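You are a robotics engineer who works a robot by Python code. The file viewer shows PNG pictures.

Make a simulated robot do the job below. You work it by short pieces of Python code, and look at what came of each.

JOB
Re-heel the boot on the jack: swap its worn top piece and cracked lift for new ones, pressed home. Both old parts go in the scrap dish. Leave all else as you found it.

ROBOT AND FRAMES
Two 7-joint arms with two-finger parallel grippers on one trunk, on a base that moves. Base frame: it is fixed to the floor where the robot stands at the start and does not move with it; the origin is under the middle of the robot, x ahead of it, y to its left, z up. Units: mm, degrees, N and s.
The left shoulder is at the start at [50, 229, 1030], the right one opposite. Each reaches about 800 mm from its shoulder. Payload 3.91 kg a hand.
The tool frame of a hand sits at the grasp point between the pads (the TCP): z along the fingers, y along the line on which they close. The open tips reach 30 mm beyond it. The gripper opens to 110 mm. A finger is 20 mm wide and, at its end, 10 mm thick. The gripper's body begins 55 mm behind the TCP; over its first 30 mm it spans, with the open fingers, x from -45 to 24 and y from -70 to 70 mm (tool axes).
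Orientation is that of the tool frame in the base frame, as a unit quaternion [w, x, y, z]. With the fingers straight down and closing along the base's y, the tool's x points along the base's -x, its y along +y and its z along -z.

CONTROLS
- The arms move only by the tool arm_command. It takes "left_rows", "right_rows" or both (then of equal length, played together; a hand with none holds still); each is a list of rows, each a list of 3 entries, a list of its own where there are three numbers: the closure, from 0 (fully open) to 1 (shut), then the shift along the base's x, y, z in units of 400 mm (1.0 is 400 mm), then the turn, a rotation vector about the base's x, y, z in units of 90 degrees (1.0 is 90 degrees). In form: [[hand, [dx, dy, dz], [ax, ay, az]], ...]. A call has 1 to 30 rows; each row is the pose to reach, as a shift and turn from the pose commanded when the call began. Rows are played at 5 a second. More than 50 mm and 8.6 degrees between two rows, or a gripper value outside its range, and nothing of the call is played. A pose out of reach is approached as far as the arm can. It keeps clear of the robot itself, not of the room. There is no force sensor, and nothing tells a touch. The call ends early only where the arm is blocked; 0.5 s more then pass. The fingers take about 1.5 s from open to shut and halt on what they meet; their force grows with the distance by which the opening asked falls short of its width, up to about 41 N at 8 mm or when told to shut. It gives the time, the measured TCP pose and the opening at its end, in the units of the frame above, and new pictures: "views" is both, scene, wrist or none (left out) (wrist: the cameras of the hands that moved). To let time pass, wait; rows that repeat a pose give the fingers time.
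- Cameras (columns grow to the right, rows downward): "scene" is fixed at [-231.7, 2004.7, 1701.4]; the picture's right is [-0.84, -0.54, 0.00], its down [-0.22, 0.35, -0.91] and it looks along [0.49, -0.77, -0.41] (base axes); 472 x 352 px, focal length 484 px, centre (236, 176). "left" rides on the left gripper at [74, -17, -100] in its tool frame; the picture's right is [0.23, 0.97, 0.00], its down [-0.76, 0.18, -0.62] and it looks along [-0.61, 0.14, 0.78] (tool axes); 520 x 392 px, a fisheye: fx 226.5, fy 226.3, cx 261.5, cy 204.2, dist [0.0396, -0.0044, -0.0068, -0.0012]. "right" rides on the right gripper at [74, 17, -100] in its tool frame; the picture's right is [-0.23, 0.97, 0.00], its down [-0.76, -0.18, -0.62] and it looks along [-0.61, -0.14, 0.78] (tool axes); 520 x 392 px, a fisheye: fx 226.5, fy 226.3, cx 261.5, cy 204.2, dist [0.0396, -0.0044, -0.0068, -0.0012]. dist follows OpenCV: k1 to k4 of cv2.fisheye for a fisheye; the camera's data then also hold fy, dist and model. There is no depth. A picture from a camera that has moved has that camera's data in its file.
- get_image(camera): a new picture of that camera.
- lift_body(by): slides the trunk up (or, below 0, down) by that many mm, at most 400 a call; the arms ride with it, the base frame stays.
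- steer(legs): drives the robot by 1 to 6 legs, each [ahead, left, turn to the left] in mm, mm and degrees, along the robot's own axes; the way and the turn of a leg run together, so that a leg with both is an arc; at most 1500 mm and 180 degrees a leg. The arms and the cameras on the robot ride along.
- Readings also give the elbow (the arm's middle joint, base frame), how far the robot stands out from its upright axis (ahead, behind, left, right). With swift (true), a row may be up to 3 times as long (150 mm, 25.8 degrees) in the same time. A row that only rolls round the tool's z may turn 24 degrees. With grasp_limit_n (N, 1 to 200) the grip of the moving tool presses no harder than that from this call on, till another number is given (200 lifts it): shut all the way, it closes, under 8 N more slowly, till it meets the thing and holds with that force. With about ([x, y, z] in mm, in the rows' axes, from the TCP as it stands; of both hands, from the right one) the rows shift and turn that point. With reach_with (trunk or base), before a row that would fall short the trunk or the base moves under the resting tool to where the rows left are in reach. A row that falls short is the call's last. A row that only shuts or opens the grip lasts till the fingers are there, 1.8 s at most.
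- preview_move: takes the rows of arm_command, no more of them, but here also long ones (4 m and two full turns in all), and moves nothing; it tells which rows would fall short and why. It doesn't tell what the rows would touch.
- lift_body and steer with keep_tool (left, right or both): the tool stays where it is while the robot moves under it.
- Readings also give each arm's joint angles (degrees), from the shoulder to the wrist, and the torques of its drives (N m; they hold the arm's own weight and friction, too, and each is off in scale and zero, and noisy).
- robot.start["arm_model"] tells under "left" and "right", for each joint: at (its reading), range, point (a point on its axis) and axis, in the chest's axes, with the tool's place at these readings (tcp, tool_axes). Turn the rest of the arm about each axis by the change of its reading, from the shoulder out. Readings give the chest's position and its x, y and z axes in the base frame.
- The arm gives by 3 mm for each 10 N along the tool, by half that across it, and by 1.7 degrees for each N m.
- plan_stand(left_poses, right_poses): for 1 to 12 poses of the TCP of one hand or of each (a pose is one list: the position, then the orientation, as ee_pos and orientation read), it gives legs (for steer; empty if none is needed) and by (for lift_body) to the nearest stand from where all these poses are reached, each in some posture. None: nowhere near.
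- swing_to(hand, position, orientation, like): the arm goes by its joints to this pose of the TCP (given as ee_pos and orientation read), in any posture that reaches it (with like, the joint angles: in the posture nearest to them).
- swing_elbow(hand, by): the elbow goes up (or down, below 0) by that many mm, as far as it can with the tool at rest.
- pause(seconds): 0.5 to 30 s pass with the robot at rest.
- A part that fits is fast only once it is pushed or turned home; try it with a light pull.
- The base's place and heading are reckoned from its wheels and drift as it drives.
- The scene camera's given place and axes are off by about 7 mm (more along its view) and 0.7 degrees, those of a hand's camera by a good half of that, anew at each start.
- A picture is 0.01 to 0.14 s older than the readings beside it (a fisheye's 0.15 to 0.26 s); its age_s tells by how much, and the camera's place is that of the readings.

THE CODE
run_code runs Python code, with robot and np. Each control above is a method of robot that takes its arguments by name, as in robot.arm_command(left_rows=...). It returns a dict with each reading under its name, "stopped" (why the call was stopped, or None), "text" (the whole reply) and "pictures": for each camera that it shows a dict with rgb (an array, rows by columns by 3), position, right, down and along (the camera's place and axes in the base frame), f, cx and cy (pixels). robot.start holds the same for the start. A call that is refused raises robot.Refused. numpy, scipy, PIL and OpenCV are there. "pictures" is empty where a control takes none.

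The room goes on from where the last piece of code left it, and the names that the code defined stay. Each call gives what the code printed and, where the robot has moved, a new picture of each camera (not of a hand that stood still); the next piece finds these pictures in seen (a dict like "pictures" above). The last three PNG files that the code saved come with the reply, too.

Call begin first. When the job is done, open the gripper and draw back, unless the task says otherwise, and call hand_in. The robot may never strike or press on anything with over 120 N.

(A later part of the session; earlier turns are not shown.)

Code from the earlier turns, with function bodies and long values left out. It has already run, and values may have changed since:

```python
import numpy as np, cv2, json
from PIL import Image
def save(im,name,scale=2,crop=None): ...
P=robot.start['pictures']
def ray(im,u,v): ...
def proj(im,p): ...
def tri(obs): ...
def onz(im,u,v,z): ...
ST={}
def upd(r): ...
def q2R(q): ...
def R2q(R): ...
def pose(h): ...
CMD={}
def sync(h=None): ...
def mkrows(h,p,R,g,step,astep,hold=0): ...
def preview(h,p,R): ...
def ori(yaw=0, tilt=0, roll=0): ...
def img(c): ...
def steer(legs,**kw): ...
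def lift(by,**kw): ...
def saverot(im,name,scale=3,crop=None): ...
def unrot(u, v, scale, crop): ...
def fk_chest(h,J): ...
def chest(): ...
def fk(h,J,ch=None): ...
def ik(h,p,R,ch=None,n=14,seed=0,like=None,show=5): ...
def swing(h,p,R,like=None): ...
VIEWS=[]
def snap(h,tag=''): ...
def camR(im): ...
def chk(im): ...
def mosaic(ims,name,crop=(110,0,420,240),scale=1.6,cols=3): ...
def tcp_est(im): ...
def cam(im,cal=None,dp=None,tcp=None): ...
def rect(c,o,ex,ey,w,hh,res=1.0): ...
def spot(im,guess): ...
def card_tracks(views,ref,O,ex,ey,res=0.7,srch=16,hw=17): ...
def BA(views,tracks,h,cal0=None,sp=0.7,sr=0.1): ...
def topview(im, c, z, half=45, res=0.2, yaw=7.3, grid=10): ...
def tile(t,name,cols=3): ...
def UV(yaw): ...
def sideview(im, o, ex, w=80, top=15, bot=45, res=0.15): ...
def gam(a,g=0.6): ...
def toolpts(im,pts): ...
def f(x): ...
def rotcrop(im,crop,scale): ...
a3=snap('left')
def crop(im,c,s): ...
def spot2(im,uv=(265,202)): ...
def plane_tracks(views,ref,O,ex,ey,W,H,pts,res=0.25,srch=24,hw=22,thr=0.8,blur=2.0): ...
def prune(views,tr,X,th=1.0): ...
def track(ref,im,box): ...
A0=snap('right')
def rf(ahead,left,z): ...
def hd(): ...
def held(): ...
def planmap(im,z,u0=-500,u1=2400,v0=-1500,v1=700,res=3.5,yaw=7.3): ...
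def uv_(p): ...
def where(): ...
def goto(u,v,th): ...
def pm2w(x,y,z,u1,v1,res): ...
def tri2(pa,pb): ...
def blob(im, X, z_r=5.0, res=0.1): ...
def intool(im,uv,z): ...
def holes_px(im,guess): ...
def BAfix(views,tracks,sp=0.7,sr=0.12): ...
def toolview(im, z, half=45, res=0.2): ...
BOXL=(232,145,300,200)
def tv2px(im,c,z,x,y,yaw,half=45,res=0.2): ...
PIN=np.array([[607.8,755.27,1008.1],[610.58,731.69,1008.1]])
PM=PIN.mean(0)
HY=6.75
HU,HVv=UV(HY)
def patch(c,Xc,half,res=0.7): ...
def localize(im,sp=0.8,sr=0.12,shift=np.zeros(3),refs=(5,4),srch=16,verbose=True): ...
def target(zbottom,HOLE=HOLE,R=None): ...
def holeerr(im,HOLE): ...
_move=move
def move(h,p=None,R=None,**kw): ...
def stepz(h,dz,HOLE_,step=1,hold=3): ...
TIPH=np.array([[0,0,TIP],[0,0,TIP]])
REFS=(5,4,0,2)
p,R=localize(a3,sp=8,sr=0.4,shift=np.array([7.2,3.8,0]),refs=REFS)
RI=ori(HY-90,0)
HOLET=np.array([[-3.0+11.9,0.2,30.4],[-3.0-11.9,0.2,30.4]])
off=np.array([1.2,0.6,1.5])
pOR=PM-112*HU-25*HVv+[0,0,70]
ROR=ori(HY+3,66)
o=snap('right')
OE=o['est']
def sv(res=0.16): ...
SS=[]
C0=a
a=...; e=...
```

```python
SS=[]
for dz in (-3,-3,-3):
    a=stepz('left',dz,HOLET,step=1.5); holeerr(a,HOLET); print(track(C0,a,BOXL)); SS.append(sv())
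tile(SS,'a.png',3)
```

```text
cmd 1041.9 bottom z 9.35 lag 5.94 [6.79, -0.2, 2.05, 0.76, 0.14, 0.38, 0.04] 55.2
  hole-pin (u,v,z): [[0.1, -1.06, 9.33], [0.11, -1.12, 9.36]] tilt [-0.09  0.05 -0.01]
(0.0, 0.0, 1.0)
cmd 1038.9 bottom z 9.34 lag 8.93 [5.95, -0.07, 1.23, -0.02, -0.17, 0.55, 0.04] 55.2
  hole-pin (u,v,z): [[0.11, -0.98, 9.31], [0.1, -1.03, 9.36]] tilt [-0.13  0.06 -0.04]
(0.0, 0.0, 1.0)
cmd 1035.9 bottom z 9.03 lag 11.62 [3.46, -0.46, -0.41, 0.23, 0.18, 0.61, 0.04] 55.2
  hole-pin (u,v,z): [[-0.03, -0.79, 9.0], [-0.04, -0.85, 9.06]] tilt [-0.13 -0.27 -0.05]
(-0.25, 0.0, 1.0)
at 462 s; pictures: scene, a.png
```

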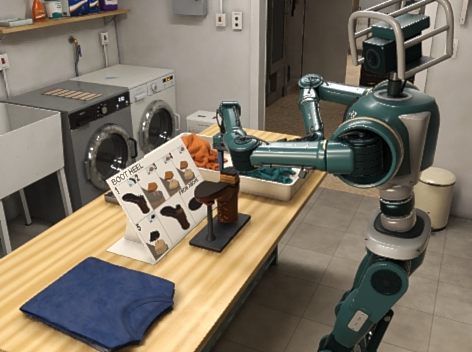

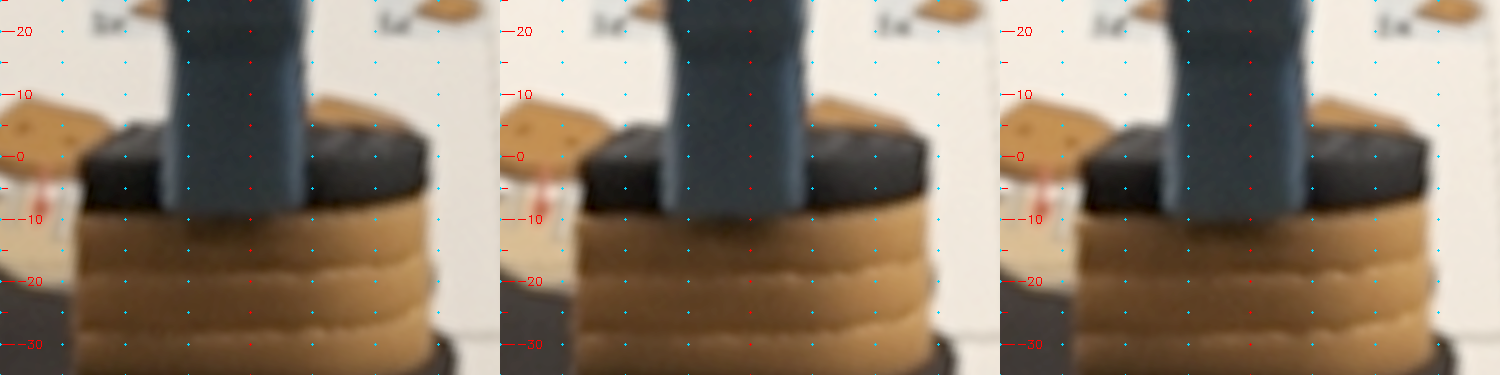

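```python
a=stepz('left',1047.6-CMD['left'][0][2],HOLET,step=3)
move('left',g=1-68/110,hold=4)
move('left',CMD['left'][0]+[0,0,24],step=6,hold=2)
PRE=snap('right'); PREL=snap('left')
pp=np.array([PM[0],PM[1],1026.7+29.6])+[1.2,1.8,0]
move('left',pp+[0,0,10],RI,g=1-14/110,step=4,hold=7)
a=stepz('left',-8,TIPH,step=3); SS=[]
for dz in (-4,-6,-6,-5,-4,-3):
    a=stepz('left',dz,TIPH,step=2); SS.append(sv())
    if ST.get('stopped'): break
tile(SS,'a.png',3)
```

```text
cmd 1047.6 bottom z 9.02 lag -0.09 [10.67, 0.11, 5.06, -0.06, -0.19, 0.06, -0.06] 55.2
left at [ 608.5  746.7 1046.2] err [-2.  -1.3 -1.4] rot err [ 0.  -0.  -0.1] w 68.4 J [81.9, 8.7, -78.6, 68.7, 78.7, -96.3, -30.6] t 464.9
left at [ 609.6  747.  1071.8] err [-0.9 -1.   0.2] rot err [ 0.  -0.  -0.1] w 68.4 J [84.0, 8.5, -77.2, 68.7, 79.9, -98.7, -30.5] t 466.2
left at [ 609.9  743.7 1066.3] err [-0.5 -1.6  0. ] rot err [-0.2 -0.2 -0.1] w 14.2 J [83.4, 8.2, -77.4, 68.5, 79.4, -98.1, -30.4] t 468.2
cmd 1058.3 bottom z 19.63 lag -1.97 [11.2, -0.04, 5.23, 1.27, 0.04, 0.09, 0.03] 14.2
cmd 1054.3 bottom z 19.24 lag 1.64 [9.22, -0.48, 3.8, 0.86, 0.04, 0.15, 0.04] 14.2
cmd 1048.3 bottom z 19.22 lag 7.62 [5.82, -0.62, 1.21, 0.35, 0.1, 0.39, 0.05] 14.2
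cmd 1042.3 bottom z 19.01 lag 13.41 [2.98, -0.56, -0.91, 0.12, 0.17, 0.65, 0.05] 14.2
cmd 1037.3 bottom z 19.05 lag 18.45 [0.26, -1.39, -2.76, -0.46, 0.19, 1.26, 0.05] 14.2
cmd 1033.3 bottom z 18.92 lag 22.32 [-2.52, -0.97, -5.04, -0.95, 0.28, 1.09, 0.02] 14.2
FELL SHORT a turn about the tool's z of: [140.0, -210.0]
trunk travel left (down, up): [-467.0, 36.0]
robot x, y, heading: [84.6, 682.1, 6.4]
stands out: [584.0, 295.0, 321.0, 359.0]
chest position: [80.4, 681.4, 1247.0]
chest axes: [[0.9948, 0.1013, 0.0043], [-0.1013, 0.9949, -0.0007], [-0.0044, 0.0003, 1.0]]
cmd 1056.1 bottom z 18.89 lag -0.51 [-3.53, -1.45, -5.63, -1.16, 0.23, 1.54, 0.04] 14.2
at 477 s; pictures: scene, left, a.png
```

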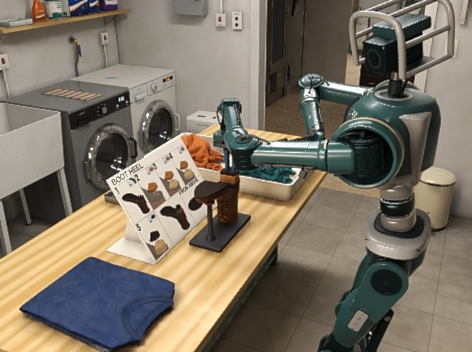

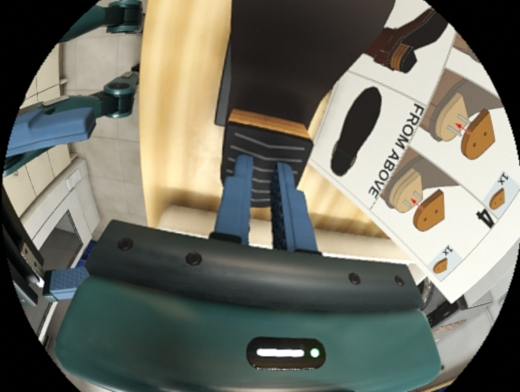

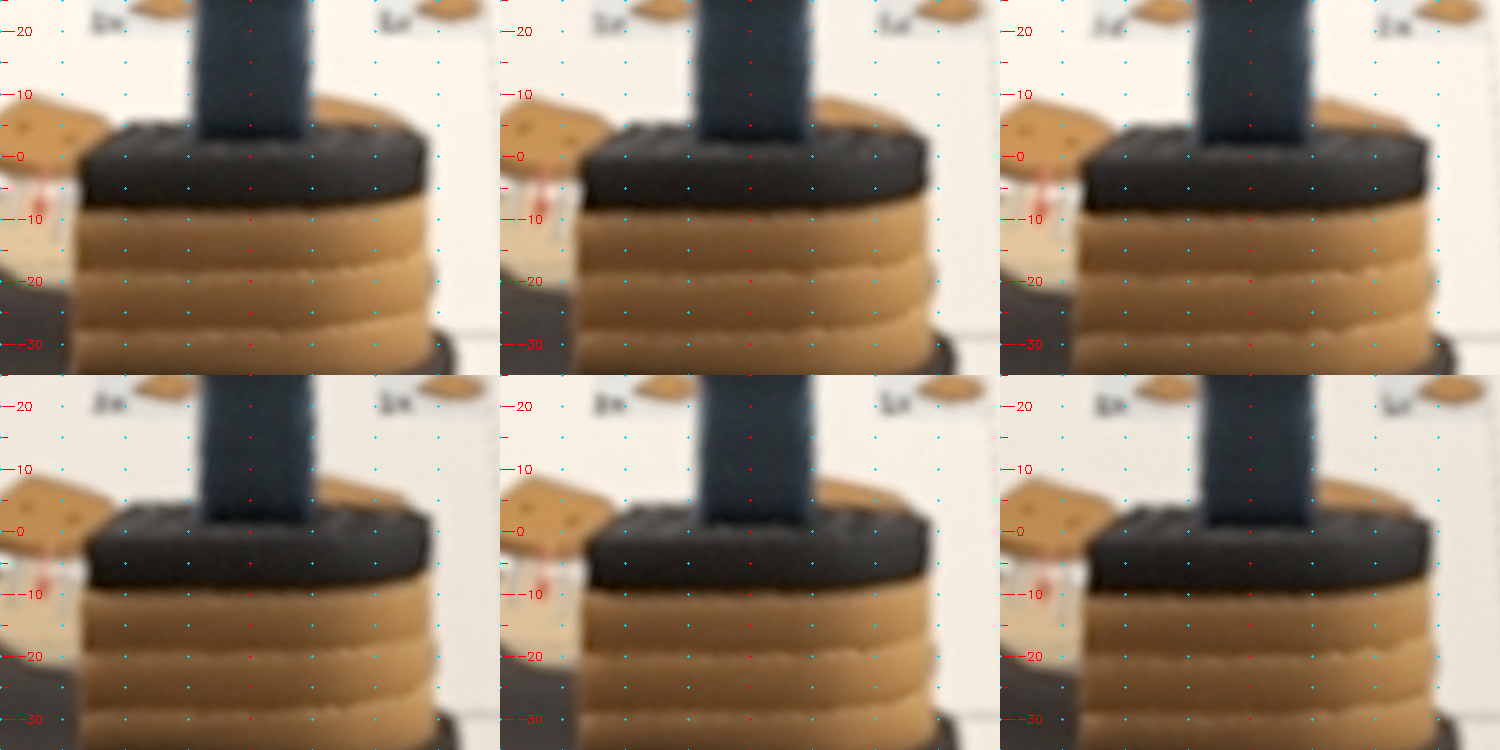

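```python
move=_move
CMD['left']=(np.array([pp[0],pp[1],1030.3]),RI)
a=stepz('left',26,TIPH,step=4)
a=stepz('left',12,TIPH,step=4)
move('left',g=1-68/110,hold=7)
pg=target(1017.4,HOLET)+[1.3,1.5,0]; pg[2]=1026.2-6.8+28.6+1.0
move('left',pg+[0,0,18],RI,step=5,hold=1)
move('left',pg,RI,step=4,hold=3)
a=snap('left'); localize(a,refs=REFS); holeerr(a,HOLET)
move('left',g=1,hold=6,grasp_limit_n=20)
D0=stepz('left',0,HOLET); SS=[sv()]
for dz in (1.0,1.0):
    a=stepz('left',dz,HOLET); print(track(D0,a,BOXL)); SS.append(sv())
tile(SS,'a.png',3)
```

```text
cmd 1056.3 bottom z 19.37 lag -0.23 [10.23, -0.04, 4.76, 1.14, 0.06, 0.04, 0.04] 14.2
cmd 1068.3 bottom z 31.03 lag -0.57 [10.63, -0.27, 5.1, 1.11, 0.03, 0.11, 0.04] 14.2
left at [ 608.4  744.9 1067.1] err [-2.  -0.4 -1.2] rot err [ 0.2  0.  -0.3] w 68.4 J [83.4, 8.3, -77.6, 68.6, 79.7, -98.2, -30.4] t 482.6
left at [ 608.3  747.4 1066.6] err [-1.6 -0.5 -0.4] rot err [ 0.2  0.  -0.3] w 68.4 J [83.3, 8.7, -77.6, 68.9, 79.6, -98.1, -30.4] t 483.1
left at [ 607.8  747.1 1047.1] err [-2.1 -0.8 -1.9] rot err [ 0.2  0.  -0.3] w 68.4 J [81.5, 8.9, -78.3, 69.0, 78.4, -96.6, -30.6] t 484.8
  loc n 30 dp [ 0.18  0.48 -0.05 -0.17  0.09  0.07] sd [0.24 0.31 0.27 0.06 0.09 0.07] med 0.07
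  hole-pin (u,v,z): [[-0.33, 0.38, 9.18], [-0.35, 0.32, 9.2]] tilt [-0.07  0.1  -0.08]
left at [ 608.2  747.2 1047.1] err [-1.7 -0.7 -1.9] rot err [ 0.2  0.  -0.3] w 55.2 J [81.5, 8.9, -78.3, 69.1, 78.4, -96.6, -30.5] t 487.0
cmd 1049.0 bottom z 9.26 lag -1.24 [10.44, -0.84, 5.09, 2.18, 0.45, -0.02, 0.06] 55.2
cmd 1050.0 bottom z 9.19 lag -2.31 [10.97, -0.91, 5.53, 2.18, 0.46, -0.1, 0.06] 55.2
(0.0, 0.0, 1.0)
cmd 1051.0 bottom z 9.15 lag -3.35 [11.52, -0.81, 5.94, 2.29, 0.45, -0.13, 0.09] 55.2
(0.0, 0.0, 1.0)
at 490 s; pictures: scene, right, left, a.png
```

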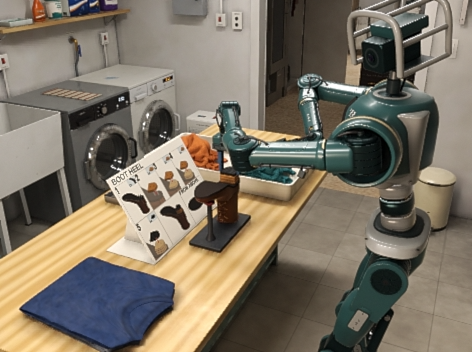

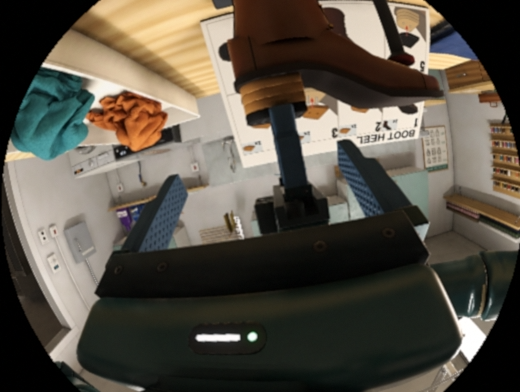

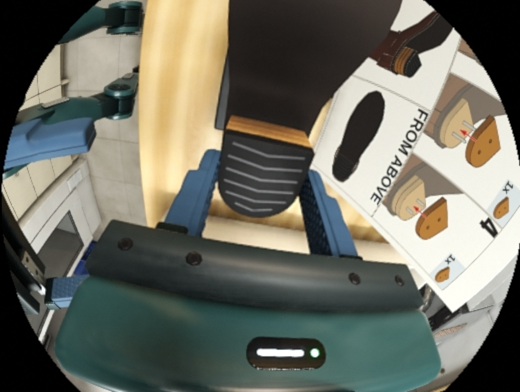

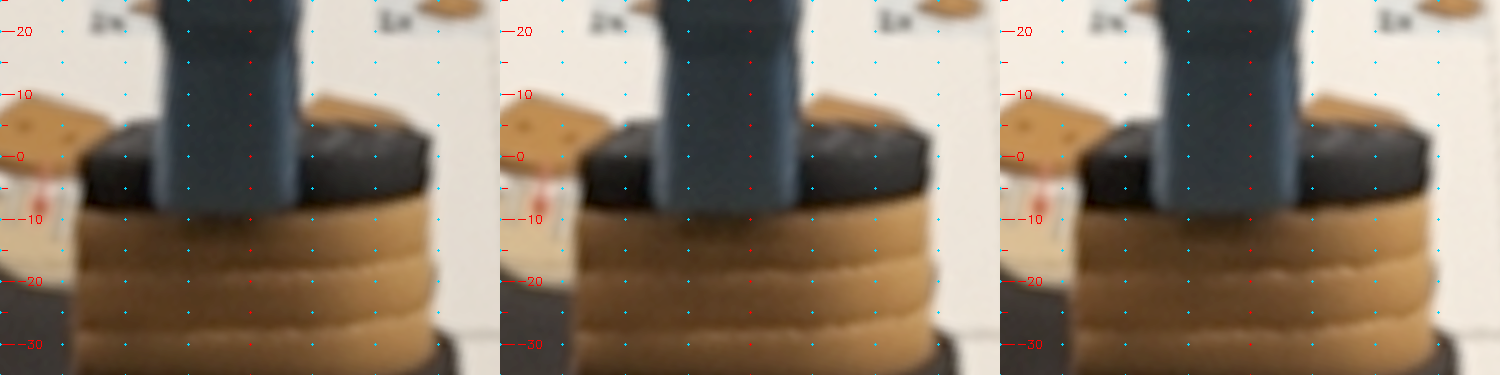

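```python
SS=[]
move('left',CMD['left'][0]-0.6*HVv,hold=3,quiet=True); a=stepz('left',0,HOLET); SS.append(sv())
for dz in (0.8,0.8):
    a=stepz('left',dz,HOLET); print(track(D0,a,BOXL)); SS.append(sv())
print(ST['chest position'])
tile(SS,'a.png',3)
```

```text
cmd 1051.0 bottom z 9.24 lag -3.26 [11.77, -1.37, 6.31, 2.51, 0.43, 0.35, 0.06] 55.2
cmd 1051.8 bottom z 11.56 lag -1.74 [11.46, -1.27, 5.84, 2.05, 0.25, 0.54, 0.02] 55.2
(0.0, 0.0, 1.0)
cmd 1052.6 bottom z 11.71 lag -2.39 [11.69, -1.32, 6.15, 1.95, 0.18, 0.67, 0.04] 55.2
(0.0, 0.0, 1.0)
[82.8, 680.4, 1249.9]
at 493 s; pictures: scene, a.png
```

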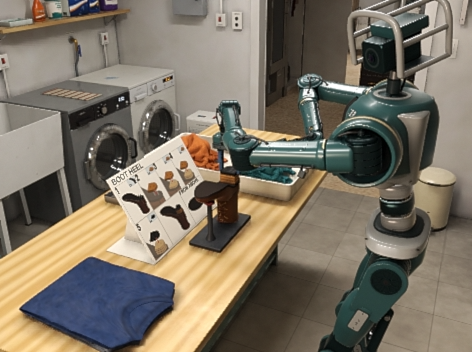

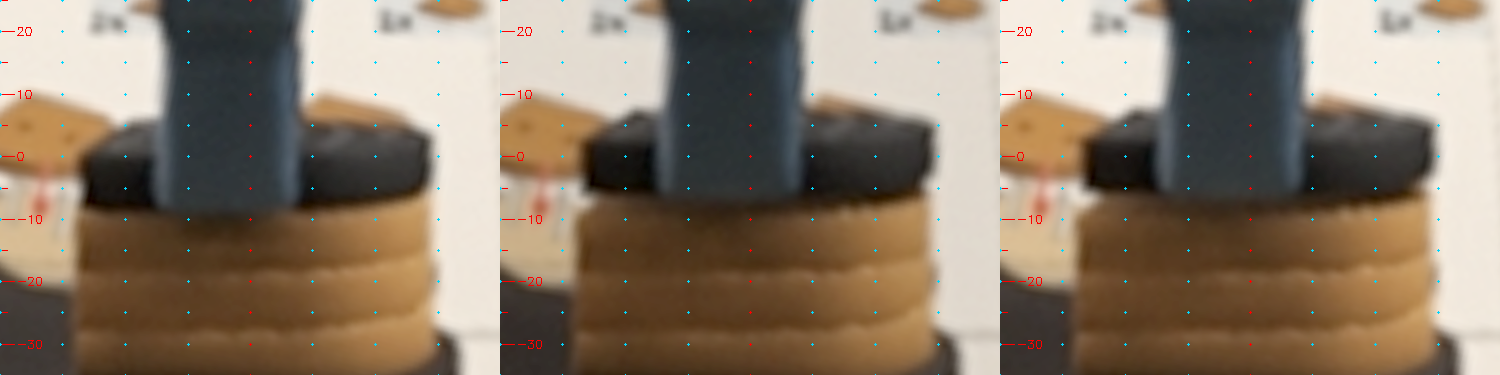

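```python
holeerr(a,HOLET)
move('left',CMD['left'][0]+0.7*HVv+0.3*HU+[0,0,-1.0],hold=3,quiet=True); a=stepz('left',0,HOLET); holeerr(a,HOLET)
SS=[]
for dz in (-1,-1,-1,-1,-1.5,-2,-3):
    a=stepz('left',dz,HOLET); holeerr(a,HOLET); SS.append(sv())
print(track(D0,a,BOXL))
tile(SS[1:],'a.png',3)
```

```text
hole-pin (u,v,z): [[-0.35, 0.01, 11.72], [-0.38, -0.05, 11.69]] tilt [ 0.05  0.18 -0.08]
cmd 1051.6 bottom z 11.91 lag -1.19 [11.52, -1.2, 6.0, 2.05, 0.21, 0.65, 0.06] 55.2
  hole-pin (u,v,z): [[-0.21, 0.12, 11.92], [-0.25, 0.06, 11.89]] tilt [ 0.05  0.13 -0.12]
cmd 1050.6 bottom z 11.95 lag -0.15 [10.71, -1.24, 5.54, 1.63, 0.16, 0.74, 0.05] 55.2
  hole-pin (u,v,z): [[-0.13, 0.19, 11.96], [-0.18, 0.14, 11.95]] tilt [ 0.02  0.1  -0.15]
cmd 1049.6 bottom z 10.56 lag -0.54 [10.33, -0.37, 5.15, 1.52, 0.17, 0.36, 0.04] 55.2
  hole-pin (u,v,z): [[0.03, 0.07, 10.54], [-0.01, 0.01, 10.58]] tilt [-0.09  0.02 -0.12]
cmd 1048.6 bottom z 9.42 lag -0.68 [10.76, -1.08, 5.28, 1.85, 0.23, 0.57, 0.06] 55.2
  hole-pin (u,v,z): [[0.19, -0.01, 9.42], [0.18, -0.06, 9.42]] tilt [ 0.    0.09 -0.05]
cmd 1047.6 bottom z 8.77 lag -0.33 [10.49, -0.64, 5.06, 1.49, 0.13, 0.18, 0.06] 55.2
  hole-pin (u,v,z): [[0.23, -0.03, 8.76], [0.21, -0.08, 8.79]] tilt [-0.08  0.06 -0.07]
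cmd 1046.1 bottom z 8.8 lag 1.19 [9.53, -0.43, 4.14, 1.18, 0.12, 0.19, 0.05] 55.2
  hole-pin (u,v,z): [[0.24, -0.03, 8.78], [0.22, -0.09, 8.82]] tilt [-0.09  0.02 -0.07]
cmd 1044.1 bottom z 8.74 lag 3.13 [8.91, -0.4, 3.75, 1.04, 0.12, 0.23, 0.05] 55.2
  hole-pin (u,v,z): [[0.21, -0.1, 8.72], [0.2, -0.15, 8.75]] tilt [-0.09 -0.02 -0.05]
cmd 1041.1 bottom z 8.67 lag 6.06 [6.72, -0.58, 1.96, 0.65, 0.13, 0.4, 0.04] 55.2
  hole-pin (u,v,z): [[0.22, -0.03, 8.64], [0.21, -0.09, 8.7]] tilt [-0.14 -0.12 -0.07]
(0.0, 0.0, 1.0)
at 502 s; pictures: scene, left, a.png
```

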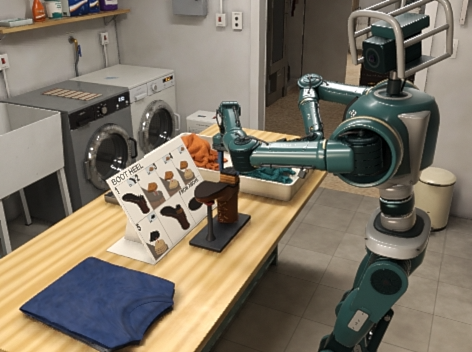

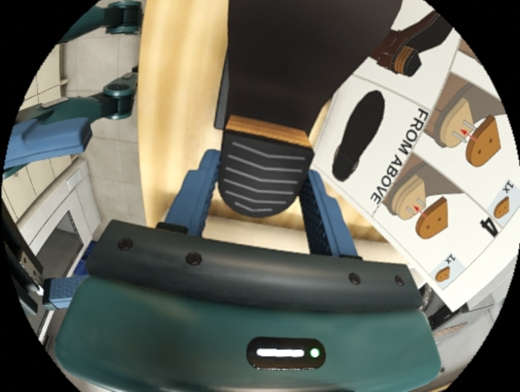

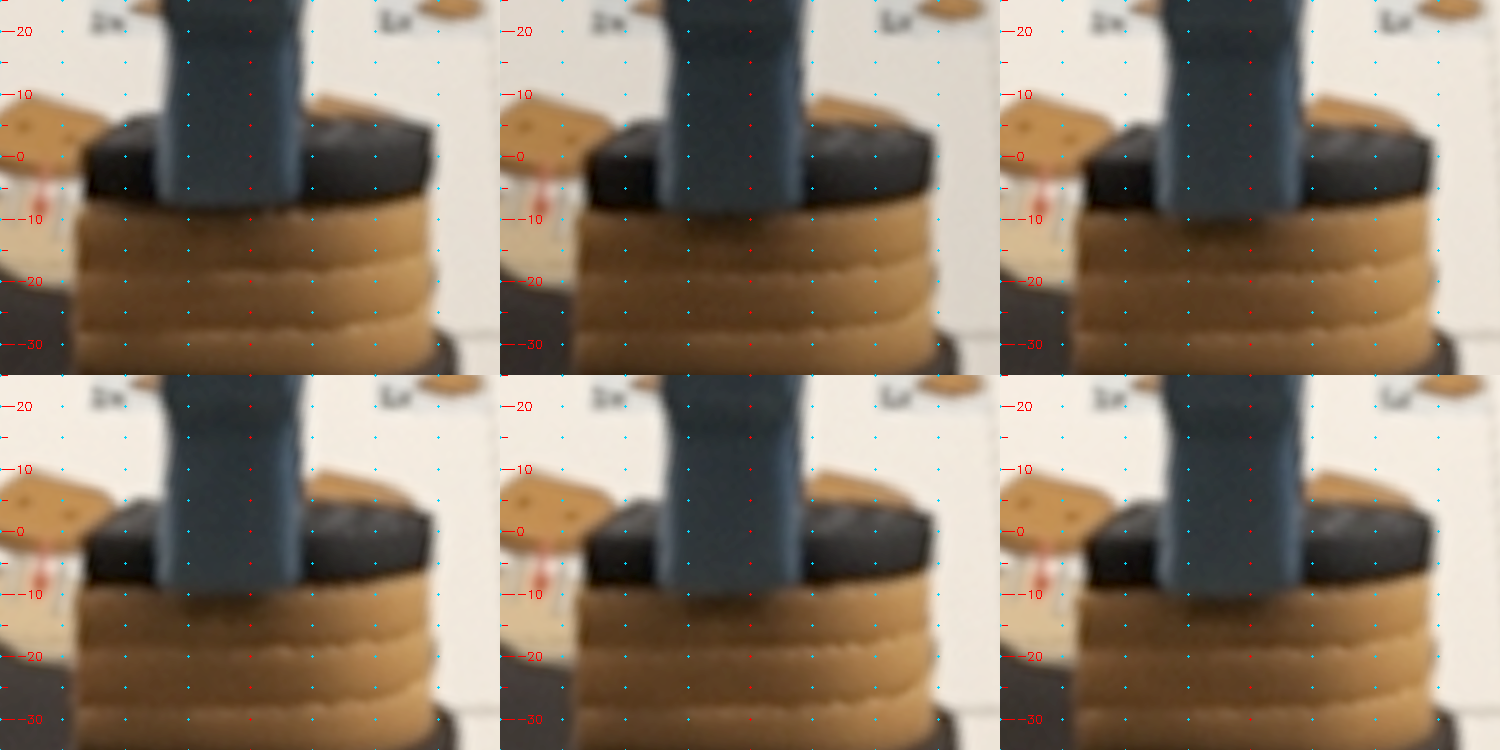

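```python
a=stepz('left',1047.0-CMD['left'][0][2],HOLET,step=2); holeerr(a,HOLET)
for dz in (1,1,1):
    a=stepz('left',dz,HOLET); holeerr(a,HOLET)
i0=[i for i,v in enumerate(VIEWS) if v is A0][0]
print('old lift pull:')
for v in [x for x in VIEWS[i0:i0+9] if x['hand']=='right']:
    p,R=localize(v,sp=8,sr=0.4,shift=np.array([7.5,0.2,0.7]),verbose=False); w=p+R.apply([4,0,31.5])-PM; print(round(v['cmd'][0][2],1),round(w@HU,2),round(w@HVv,2),round(w[2],2))
i0=[i for i,v in enumerate(VIEWS) if v is a3][0]
print('old top pull:')
for v in [x for x in VIEWS[i0-4:i0+11] if x['hand']=='left']:
    p,R=localize(v,sp=8,sr=0.4,shift=np.array([8.5,2.5,-0.6]),verbose=False,refs=REFS); w=p+R.apply([-3,0,31.1])-PM; print(round(v['cmd'][0][2],1),v['w'],round(w@HU,2),round(w@HVv,2),round(w[2],2))
```

```text
cmd 1047.0 bottom z 8.76 lag 0.25 [9.9, -0.25, 4.52, 1.19, 0.07, 0.1, 0.06] 55.2
  hole-pin (u,v,z): [[0.19, -0.07, 8.74], [0.17, -0.13, 8.78]] tilt [-0.09  0.03 -0.05]
cmd 1048.0 bottom z 8.75 lag -0.75 [10.71, -0.19, 5.12, 1.28, 0.05, 0.05, 0.03] 55.2
  hole-pin (u,v,z): [[0.22, -0.15, 8.74], [0.22, -0.21, 8.77]] tilt [-0.08  0.06 -0.02]
cmd 1049.0 bottom z 9.91 lag -0.6 [11.0, 0.01, 5.27, 1.39, 0.0, 0.11, 0.04] 55.2
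  hole-pin (u,v,z): [[0.52, 0.42, 9.88], [0.49, 0.36, 9.93]] tilt [-0.14  0.05 -0.09]
cmd 1050.0 bottom z 10.99 lag -0.51 [11.15, -0.46, 5.34, 1.4, 0.01, 0.13, 0.04] 55.2
  hole-pin (u,v,z): [[0.54, 0.51, 10.98], [0.51, 0.45, 11.01]] tilt [-0.08  0.09 -0.08]
old lift pull:
1039.3 -0.06 0.05 0.04
1040.8 0.33 -0.55 0.86
1042.3 0.63 -0.56 2.42
1043.8 0.3 -0.36 4.03
1045.3 0.09 -0.47 4.51
old top pull:
1048.2 59.1 0.86 0.04 9.15
1048.2 55.3 0.41 0.04 9.36
1048.2 55.3 0.4 0.03 9.33
1049.7 55.3 0.44 0.03 9.38
1051.2 55.3 0.14 -0.1 11.75
1052.7 55.3 0.12 -0.06 11.79
1052.7 55.3 0.15 0.18 13.59
1054.2 55.3 0.45 0.08 16.21
at 506 s; pictures: scene
```

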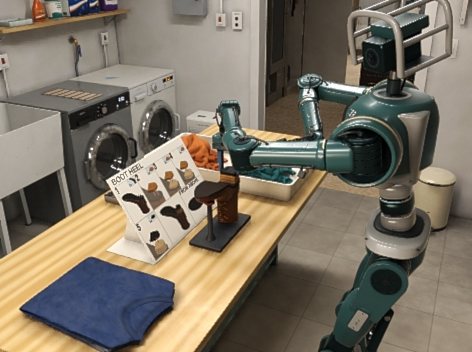

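```python
a=stepz('left',9,HOLET,step=1.5); e=holeerr(a,HOLET)
upd(robot.pause(seconds=1))
AIM=0.1*HU+0.2*HVv
for k in range(14):
    d=np.r_[(e-AIM)[:2],0]; corr=-0.6*d*(np.linalg.norm(d)>0.45 and e[2]>13)
    move('left',CMD['left'][0]+corr+[0,0,-1.5 if e[2]>12 else -1.0],step=1,hold=3,quiet=True)
    a=snap('left'); localize(a,verbose=False,refs=REFS); e=holeerr(a,HOLET); lag=a['est'][0][2]-CMD['left'][0][2]
    print('lag',round(lag,2),ST['left_joint torques'],ST['left_width'],track(D0,a,BOXL))
    if lag>3.0: break
Image.fromarray(sv(0.1)).save('a.png')
```

```text
cmd 1059.0 bottom z 20.06 lag -0.45 [10.94, -0.42, 5.22, 1.26, 0.04, 0.08, 0.04] 55.2
  hole-pin (u,v,z): [[0.23, -0.53, 20.03], [0.21, -0.58, 20.08]] tilt [-0.13  0.06 -0.07]
  hole-pin (u,v,z): [[-0.1, -0.12, 18.35], [-0.12, -0.17, 18.38]] tilt [-0.09  0.06 -0.07]
lag -0.64 [10.92, -0.48, 5.34, 1.48, 0.03, 0.09, 0.05] 55.2 (0.0, 0.0, 1.0)
  hole-pin (u,v,z): [[-0.27, -0.28, 16.04], [-0.28, -0.33, 16.08]] tilt [-0.09  0.01 -0.06]
lag -1.45 [10.97, -0.11, 5.29, 1.45, 0.05, 0.09, 0.04] 55.2 (0.0, 0.0, 1.0)
  hole-pin (u,v,z): [[0.79, 0.09, 14.51], [0.79, 0.03, 14.54]] tilt [-0.07  0.01 -0.02]
lag -1.48 [10.97, -0.47, 5.32, 1.49, 0.05, 0.08, 0.06] 55.2 (0.0, 0.0, 1.0)
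  hole-pin (u,v,z): [[-0.3, 0.66, 12.93], [-0.3, 0.6, 12.97]] tilt [-0.09  0.   -0.03]
lag -1.56 [10.93, -0.5, 5.32, 1.27, 0.02, 0.08, 0.05] 55.2 (0.0, 0.0, 1.0)
  hole-pin (u,v,z): [[-0.35, 0.72, 11.85], [-0.37, 0.66, 11.9]] tilt [-0.11  0.   -0.08]
lag -1.13 [11.0, -0.09, 5.32, 1.47, 0.03, 0.09, 0.05] 55.2 (0.0, 0.0, 1.0)
  hole-pin (u,v,z): [[0.61, 1.04, 10.98], [0.58, 0.99, 11.03]] tilt [-0.13  0.08 -0.09]
lag -1.0 [10.82, -0.24, 5.07, 1.19, -0.1, 0.15, 0.05] 55.2 (0.0, 0.0, 1.0)
  hole-pin (u,v,z): [[0.49, 0.98, 9.92], [0.48, 0.93, 9.96]] tilt [-0.1   0.07 -0.07]
lag -1.07 [10.88, 0.12, 5.27, 1.46, 0.03, 0.09, 0.04] 55.2 (0.0, 0.0, 1.0)
  hole-pin (u,v,z): [[0.54, 1.04, 8.88], [0.52, 0.98, 8.92]] tilt [-0.1   0.1  -0.07]
lag -1.1 [10.96, -0.3, 5.26, 1.36, 0.0, 0.09, 0.05] 55.2 (0.0, 0.0, 1.0)
  hole-pin (u,v,z): [[0.51, 0.93, 8.75], [0.5, 0.87, 8.78]] tilt [-0.08  0.03 -0.05]
lag -0.24 [10.25, -0.4, 4.56, 1.36, 0.04, 0.1, 0.05] 55.2 (0.0, 0.0, 1.0)
  hole-pin (u,v,z): [[0.02, 0.37, 9.19], [0.02, 0.31, 9.23]] tilt [-0.08  0.02 -0.03]
lag 1.21 [9.42, -0.47, 4.03, 0.99, 0.07, 0.08, 0.01] 55.2 (0.0, 0.0, 1.0)
  hole-pin (u,v,z): [[0.05, 0.36, 9.19], [0.05, 0.31, 9.22]] tilt [-0.07  0.01 -0.03]
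lag 2.2 [8.91, -0.29, 3.69, 1.1, 0.1, 0.18, 0.03] 55.2 (0.0, 0.0, 1.0)
  hole-pin (u,v,z): [[0.1, 0.47, 9.25], [0.09, 0.41, 9.26]] tilt [-0.04  0.06 -0.06]
lag 3.25 [8.39, -0.73, 3.48, 1.05, 0.1, 0.63, 0.04] 55.2 (0.0, 0.0, 1.0)
at 521 s; pictures: scene, a.png
```

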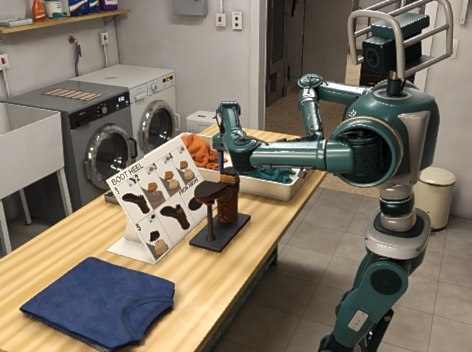

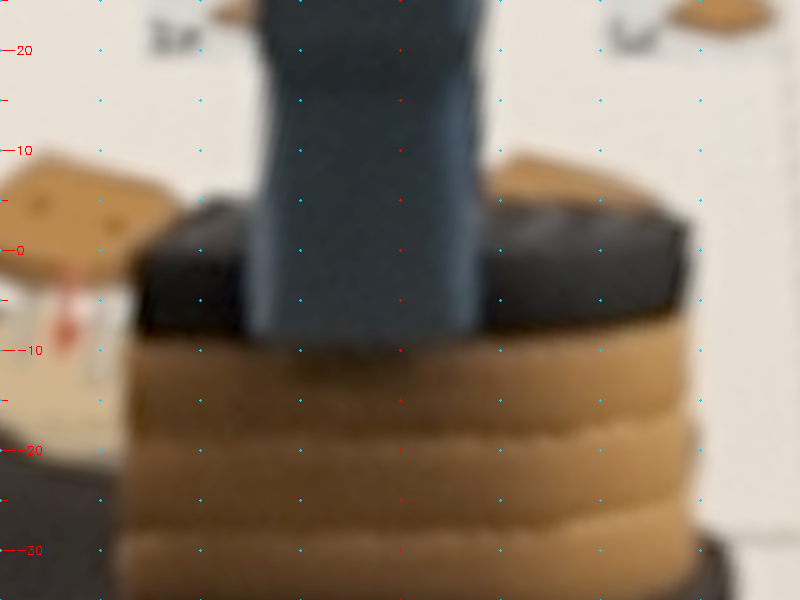

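```python
a=stepz('left',-6,HOLET,step=1.5); holeerr(a,HOLET)
a=stepz('left',1048.6-CMD['left'][0][2],HOLET,step=2); holeerr(a,HOLET)
a=stepz('left',1.4,HOLET); holeerr(a,HOLET)
a=stepz('left',-2.5,HOLET); holeerr(a,HOLET)
move('left',g=1-70/110,hold=5)
move('left',CMD['left'][0]+[0,0,24],step=5,hold=2)
Image.fromarray(sv(0.1)).save('a.png')
```

```text
cmd 1038.5 bottom z 8.99 lag 8.99 [4.88, -0.88, 0.68, 0.93, 0.46, 0.41, 0.06] 55.2
  hole-pin (u,v,z): [[0.11, 0.46, 8.97], [0.11, 0.41, 9.01]] tilt [-0.06 -0.36 -0.02]
cmd 1048.6 bottom z 9.01 lag -1.09 [10.95, -0.02, 5.24, 1.62, -0.07, 0.22, 0.12] 55.2
  hole-pin (u,v,z): [[0.12, 0.42, 9.0], [0.12, 0.36, 9.02]] tilt [-0.03 -0.25 -0.01]
cmd 1050.0 bottom z 9.14 lag -2.36 [12.79, 0.1, 6.72, 1.85, -0.18, 0.3, 0.1] 55.2
  hole-pin (u,v,z): [[0.17, 0.18, 9.13], [0.2, 0.12, 9.15]] tilt [-0.02 -0.15  0.04]
cmd 1047.5 bottom z 9.09 lag 0.09 [10.28, -0.21, 4.78, 0.93, 0.04, 0.15, 0.03] 55.2
  hole-pin (u,v,z): [[0.23, 0.32, 9.07], [0.24, 0.26, 9.11]] tilt [-0.07 -0.16  0.  ]
left at [ 608.6  745.5 1046.7] err [-1.3 -3.4 -0.8] rot err [ 0.  -0.2 -0.1] w 70.2 J [81.0, 8.6, -77.7, 69.0, 77.5, -96.7, -30.6] t 528.3
left at [ 608.3  746.2 1069.9] err [-1.6 -2.7 -1.6] rot err [ 0.  -0.2 -0.1] w 70.2 J [83.9, 8.7, -77.7, 69.1, 80.1, -98.2, -30.2] t 529.8
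at 530 s; pictures: scene, left, a.png
```

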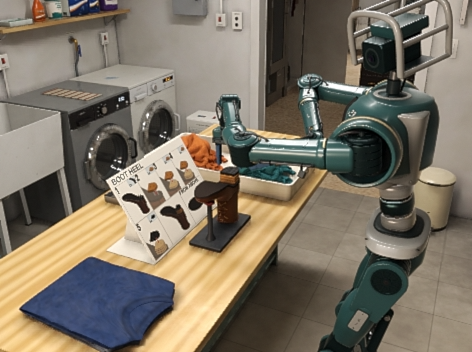

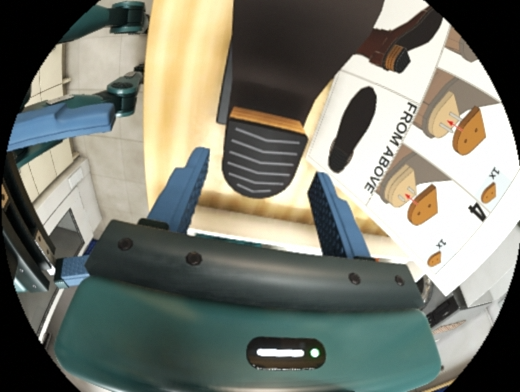

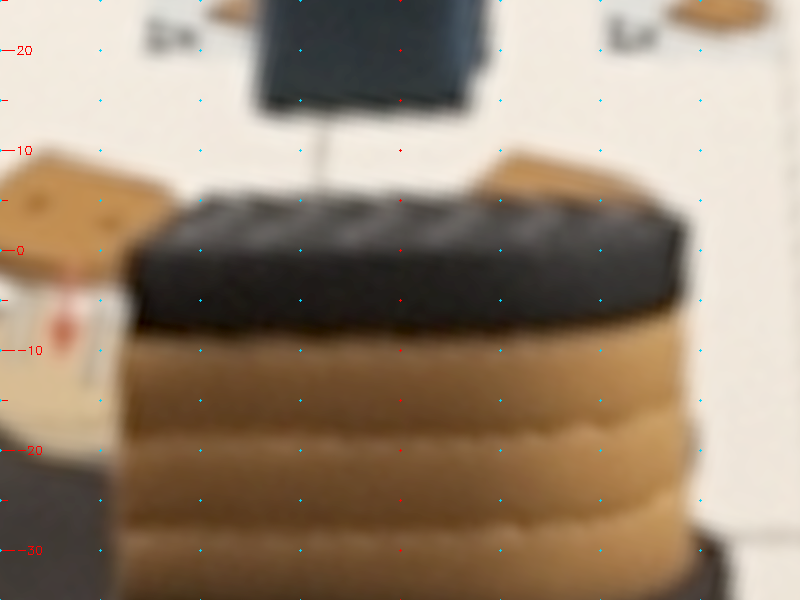

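```python
move('left',CMD['left'][0]+[0,0,50],g=0,step=15,hold=4)
fa=snap('left'); localize(fa,refs=REFS)
move('right',pOR+[-10,-110,70],ori(HY+20,45),step=25,astep=6)
move('right',rf(400,-230,1230),ori(hd()+10,15),step=35)
move('left',rf(480,100,1200),ori(hd()-50,5),step=30)
move('left',rf(400,230,1230),ori(hd()-10,15),step=35,hold=2)
s_=img('scene')
tile([gam(topview(fa,PM,1026.5,yaw=HY,res=0.15),.7)],'a.png',1)
tile([crop(P['scene'],(10,105,360,352),2.1),crop(s_,(10,105,360,352),2.1)],'b.png',2)
```

```text
left at [ 609.7  746.3 1120.9] err [-0.2 -2.6 -0.6] rot err [ 0.  -0.2 -0.1] w 110.3 J [88.3, 7.9, -74.7, 67.7, 82.4, -103.0, -30.6] t 531.5
  loc n 35 dp [-0.74  0.67 -0.65 -0.04 -0.01  0.03] sd [0.31 0.34 0.24 0.06 0.08 0.06] med 0.04
right at [ 492.4  594.5 1147.4] err [ 1.5 -1.  -0.7] rot err [ 0.2 -0.2 -0.2] w 110.0 J [113.9, 54.6, -105.8, 143.3, 56.8, -66.3, 78.0] t 533.2
right at [ 506.3  496.8 1228.9] err [-1.4 -1.3 -1.1] rot err [ 0.  0. -0.] w 110.0 J [127.1, 58.3, -100.5, 118.6, 105.7, -89.7, 49.2] t 535.1
left at [ 548.2  830.4 1198.3] err [-2.3 -4.6 -1.7] rot err [ 0.1 -0.2  0. ] w 110.3 J [99.5, 29.2, -77.0, 91.3, 97.5, -102.4, 14.6] t 536.9
left at [ 452.7  952.6 1230.2] err [-3.8 -2.7  0.2] rot err [ 0.2 -0.2 -0.1] w 110.3 J [102.3, 59.2, -70.8, 120.2, 98.5, -103.2, 52.9] t 538.6
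at 539 s; pictures: scene, right, left, a.png, b.png
```

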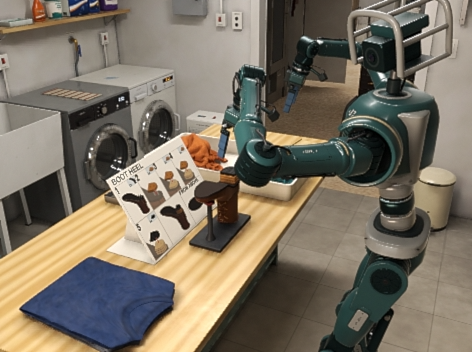

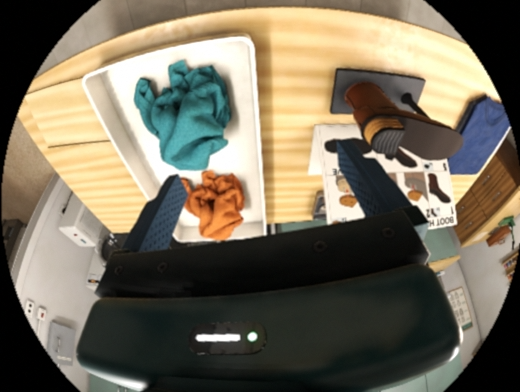

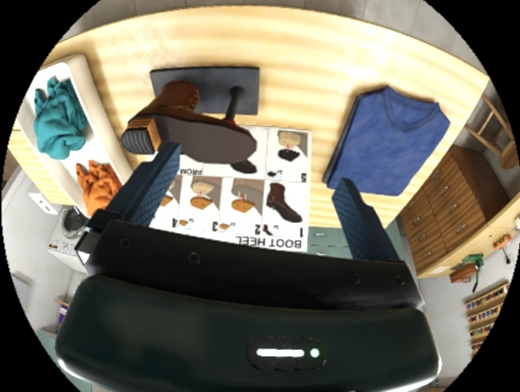

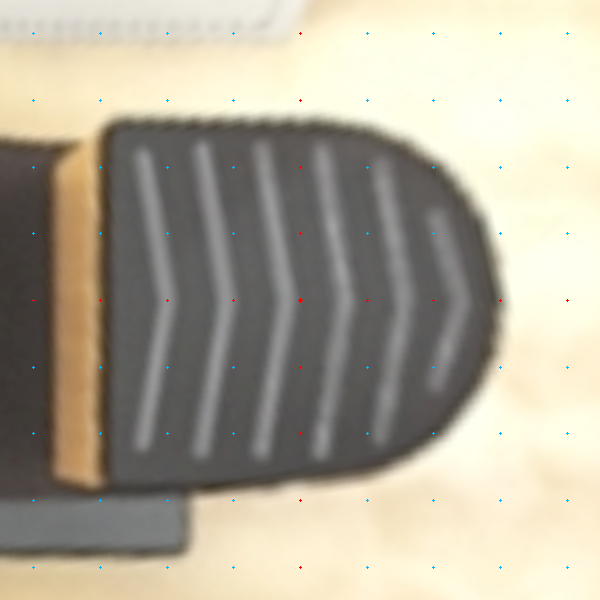

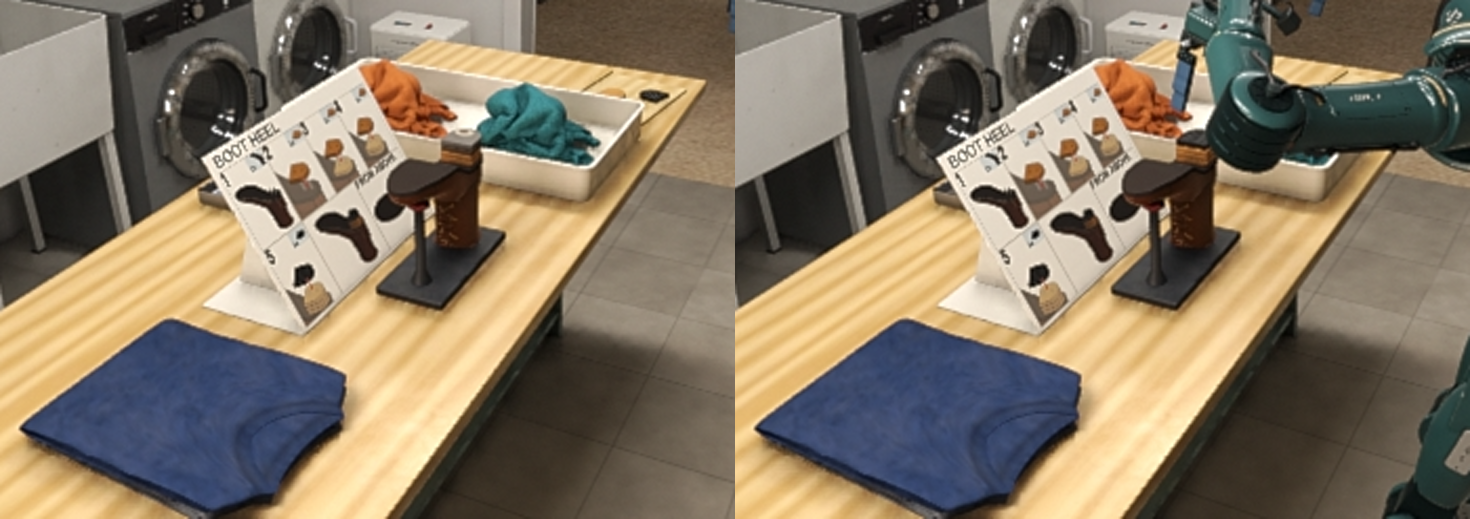

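Request:
hand_in()

```text
Handed in.
```

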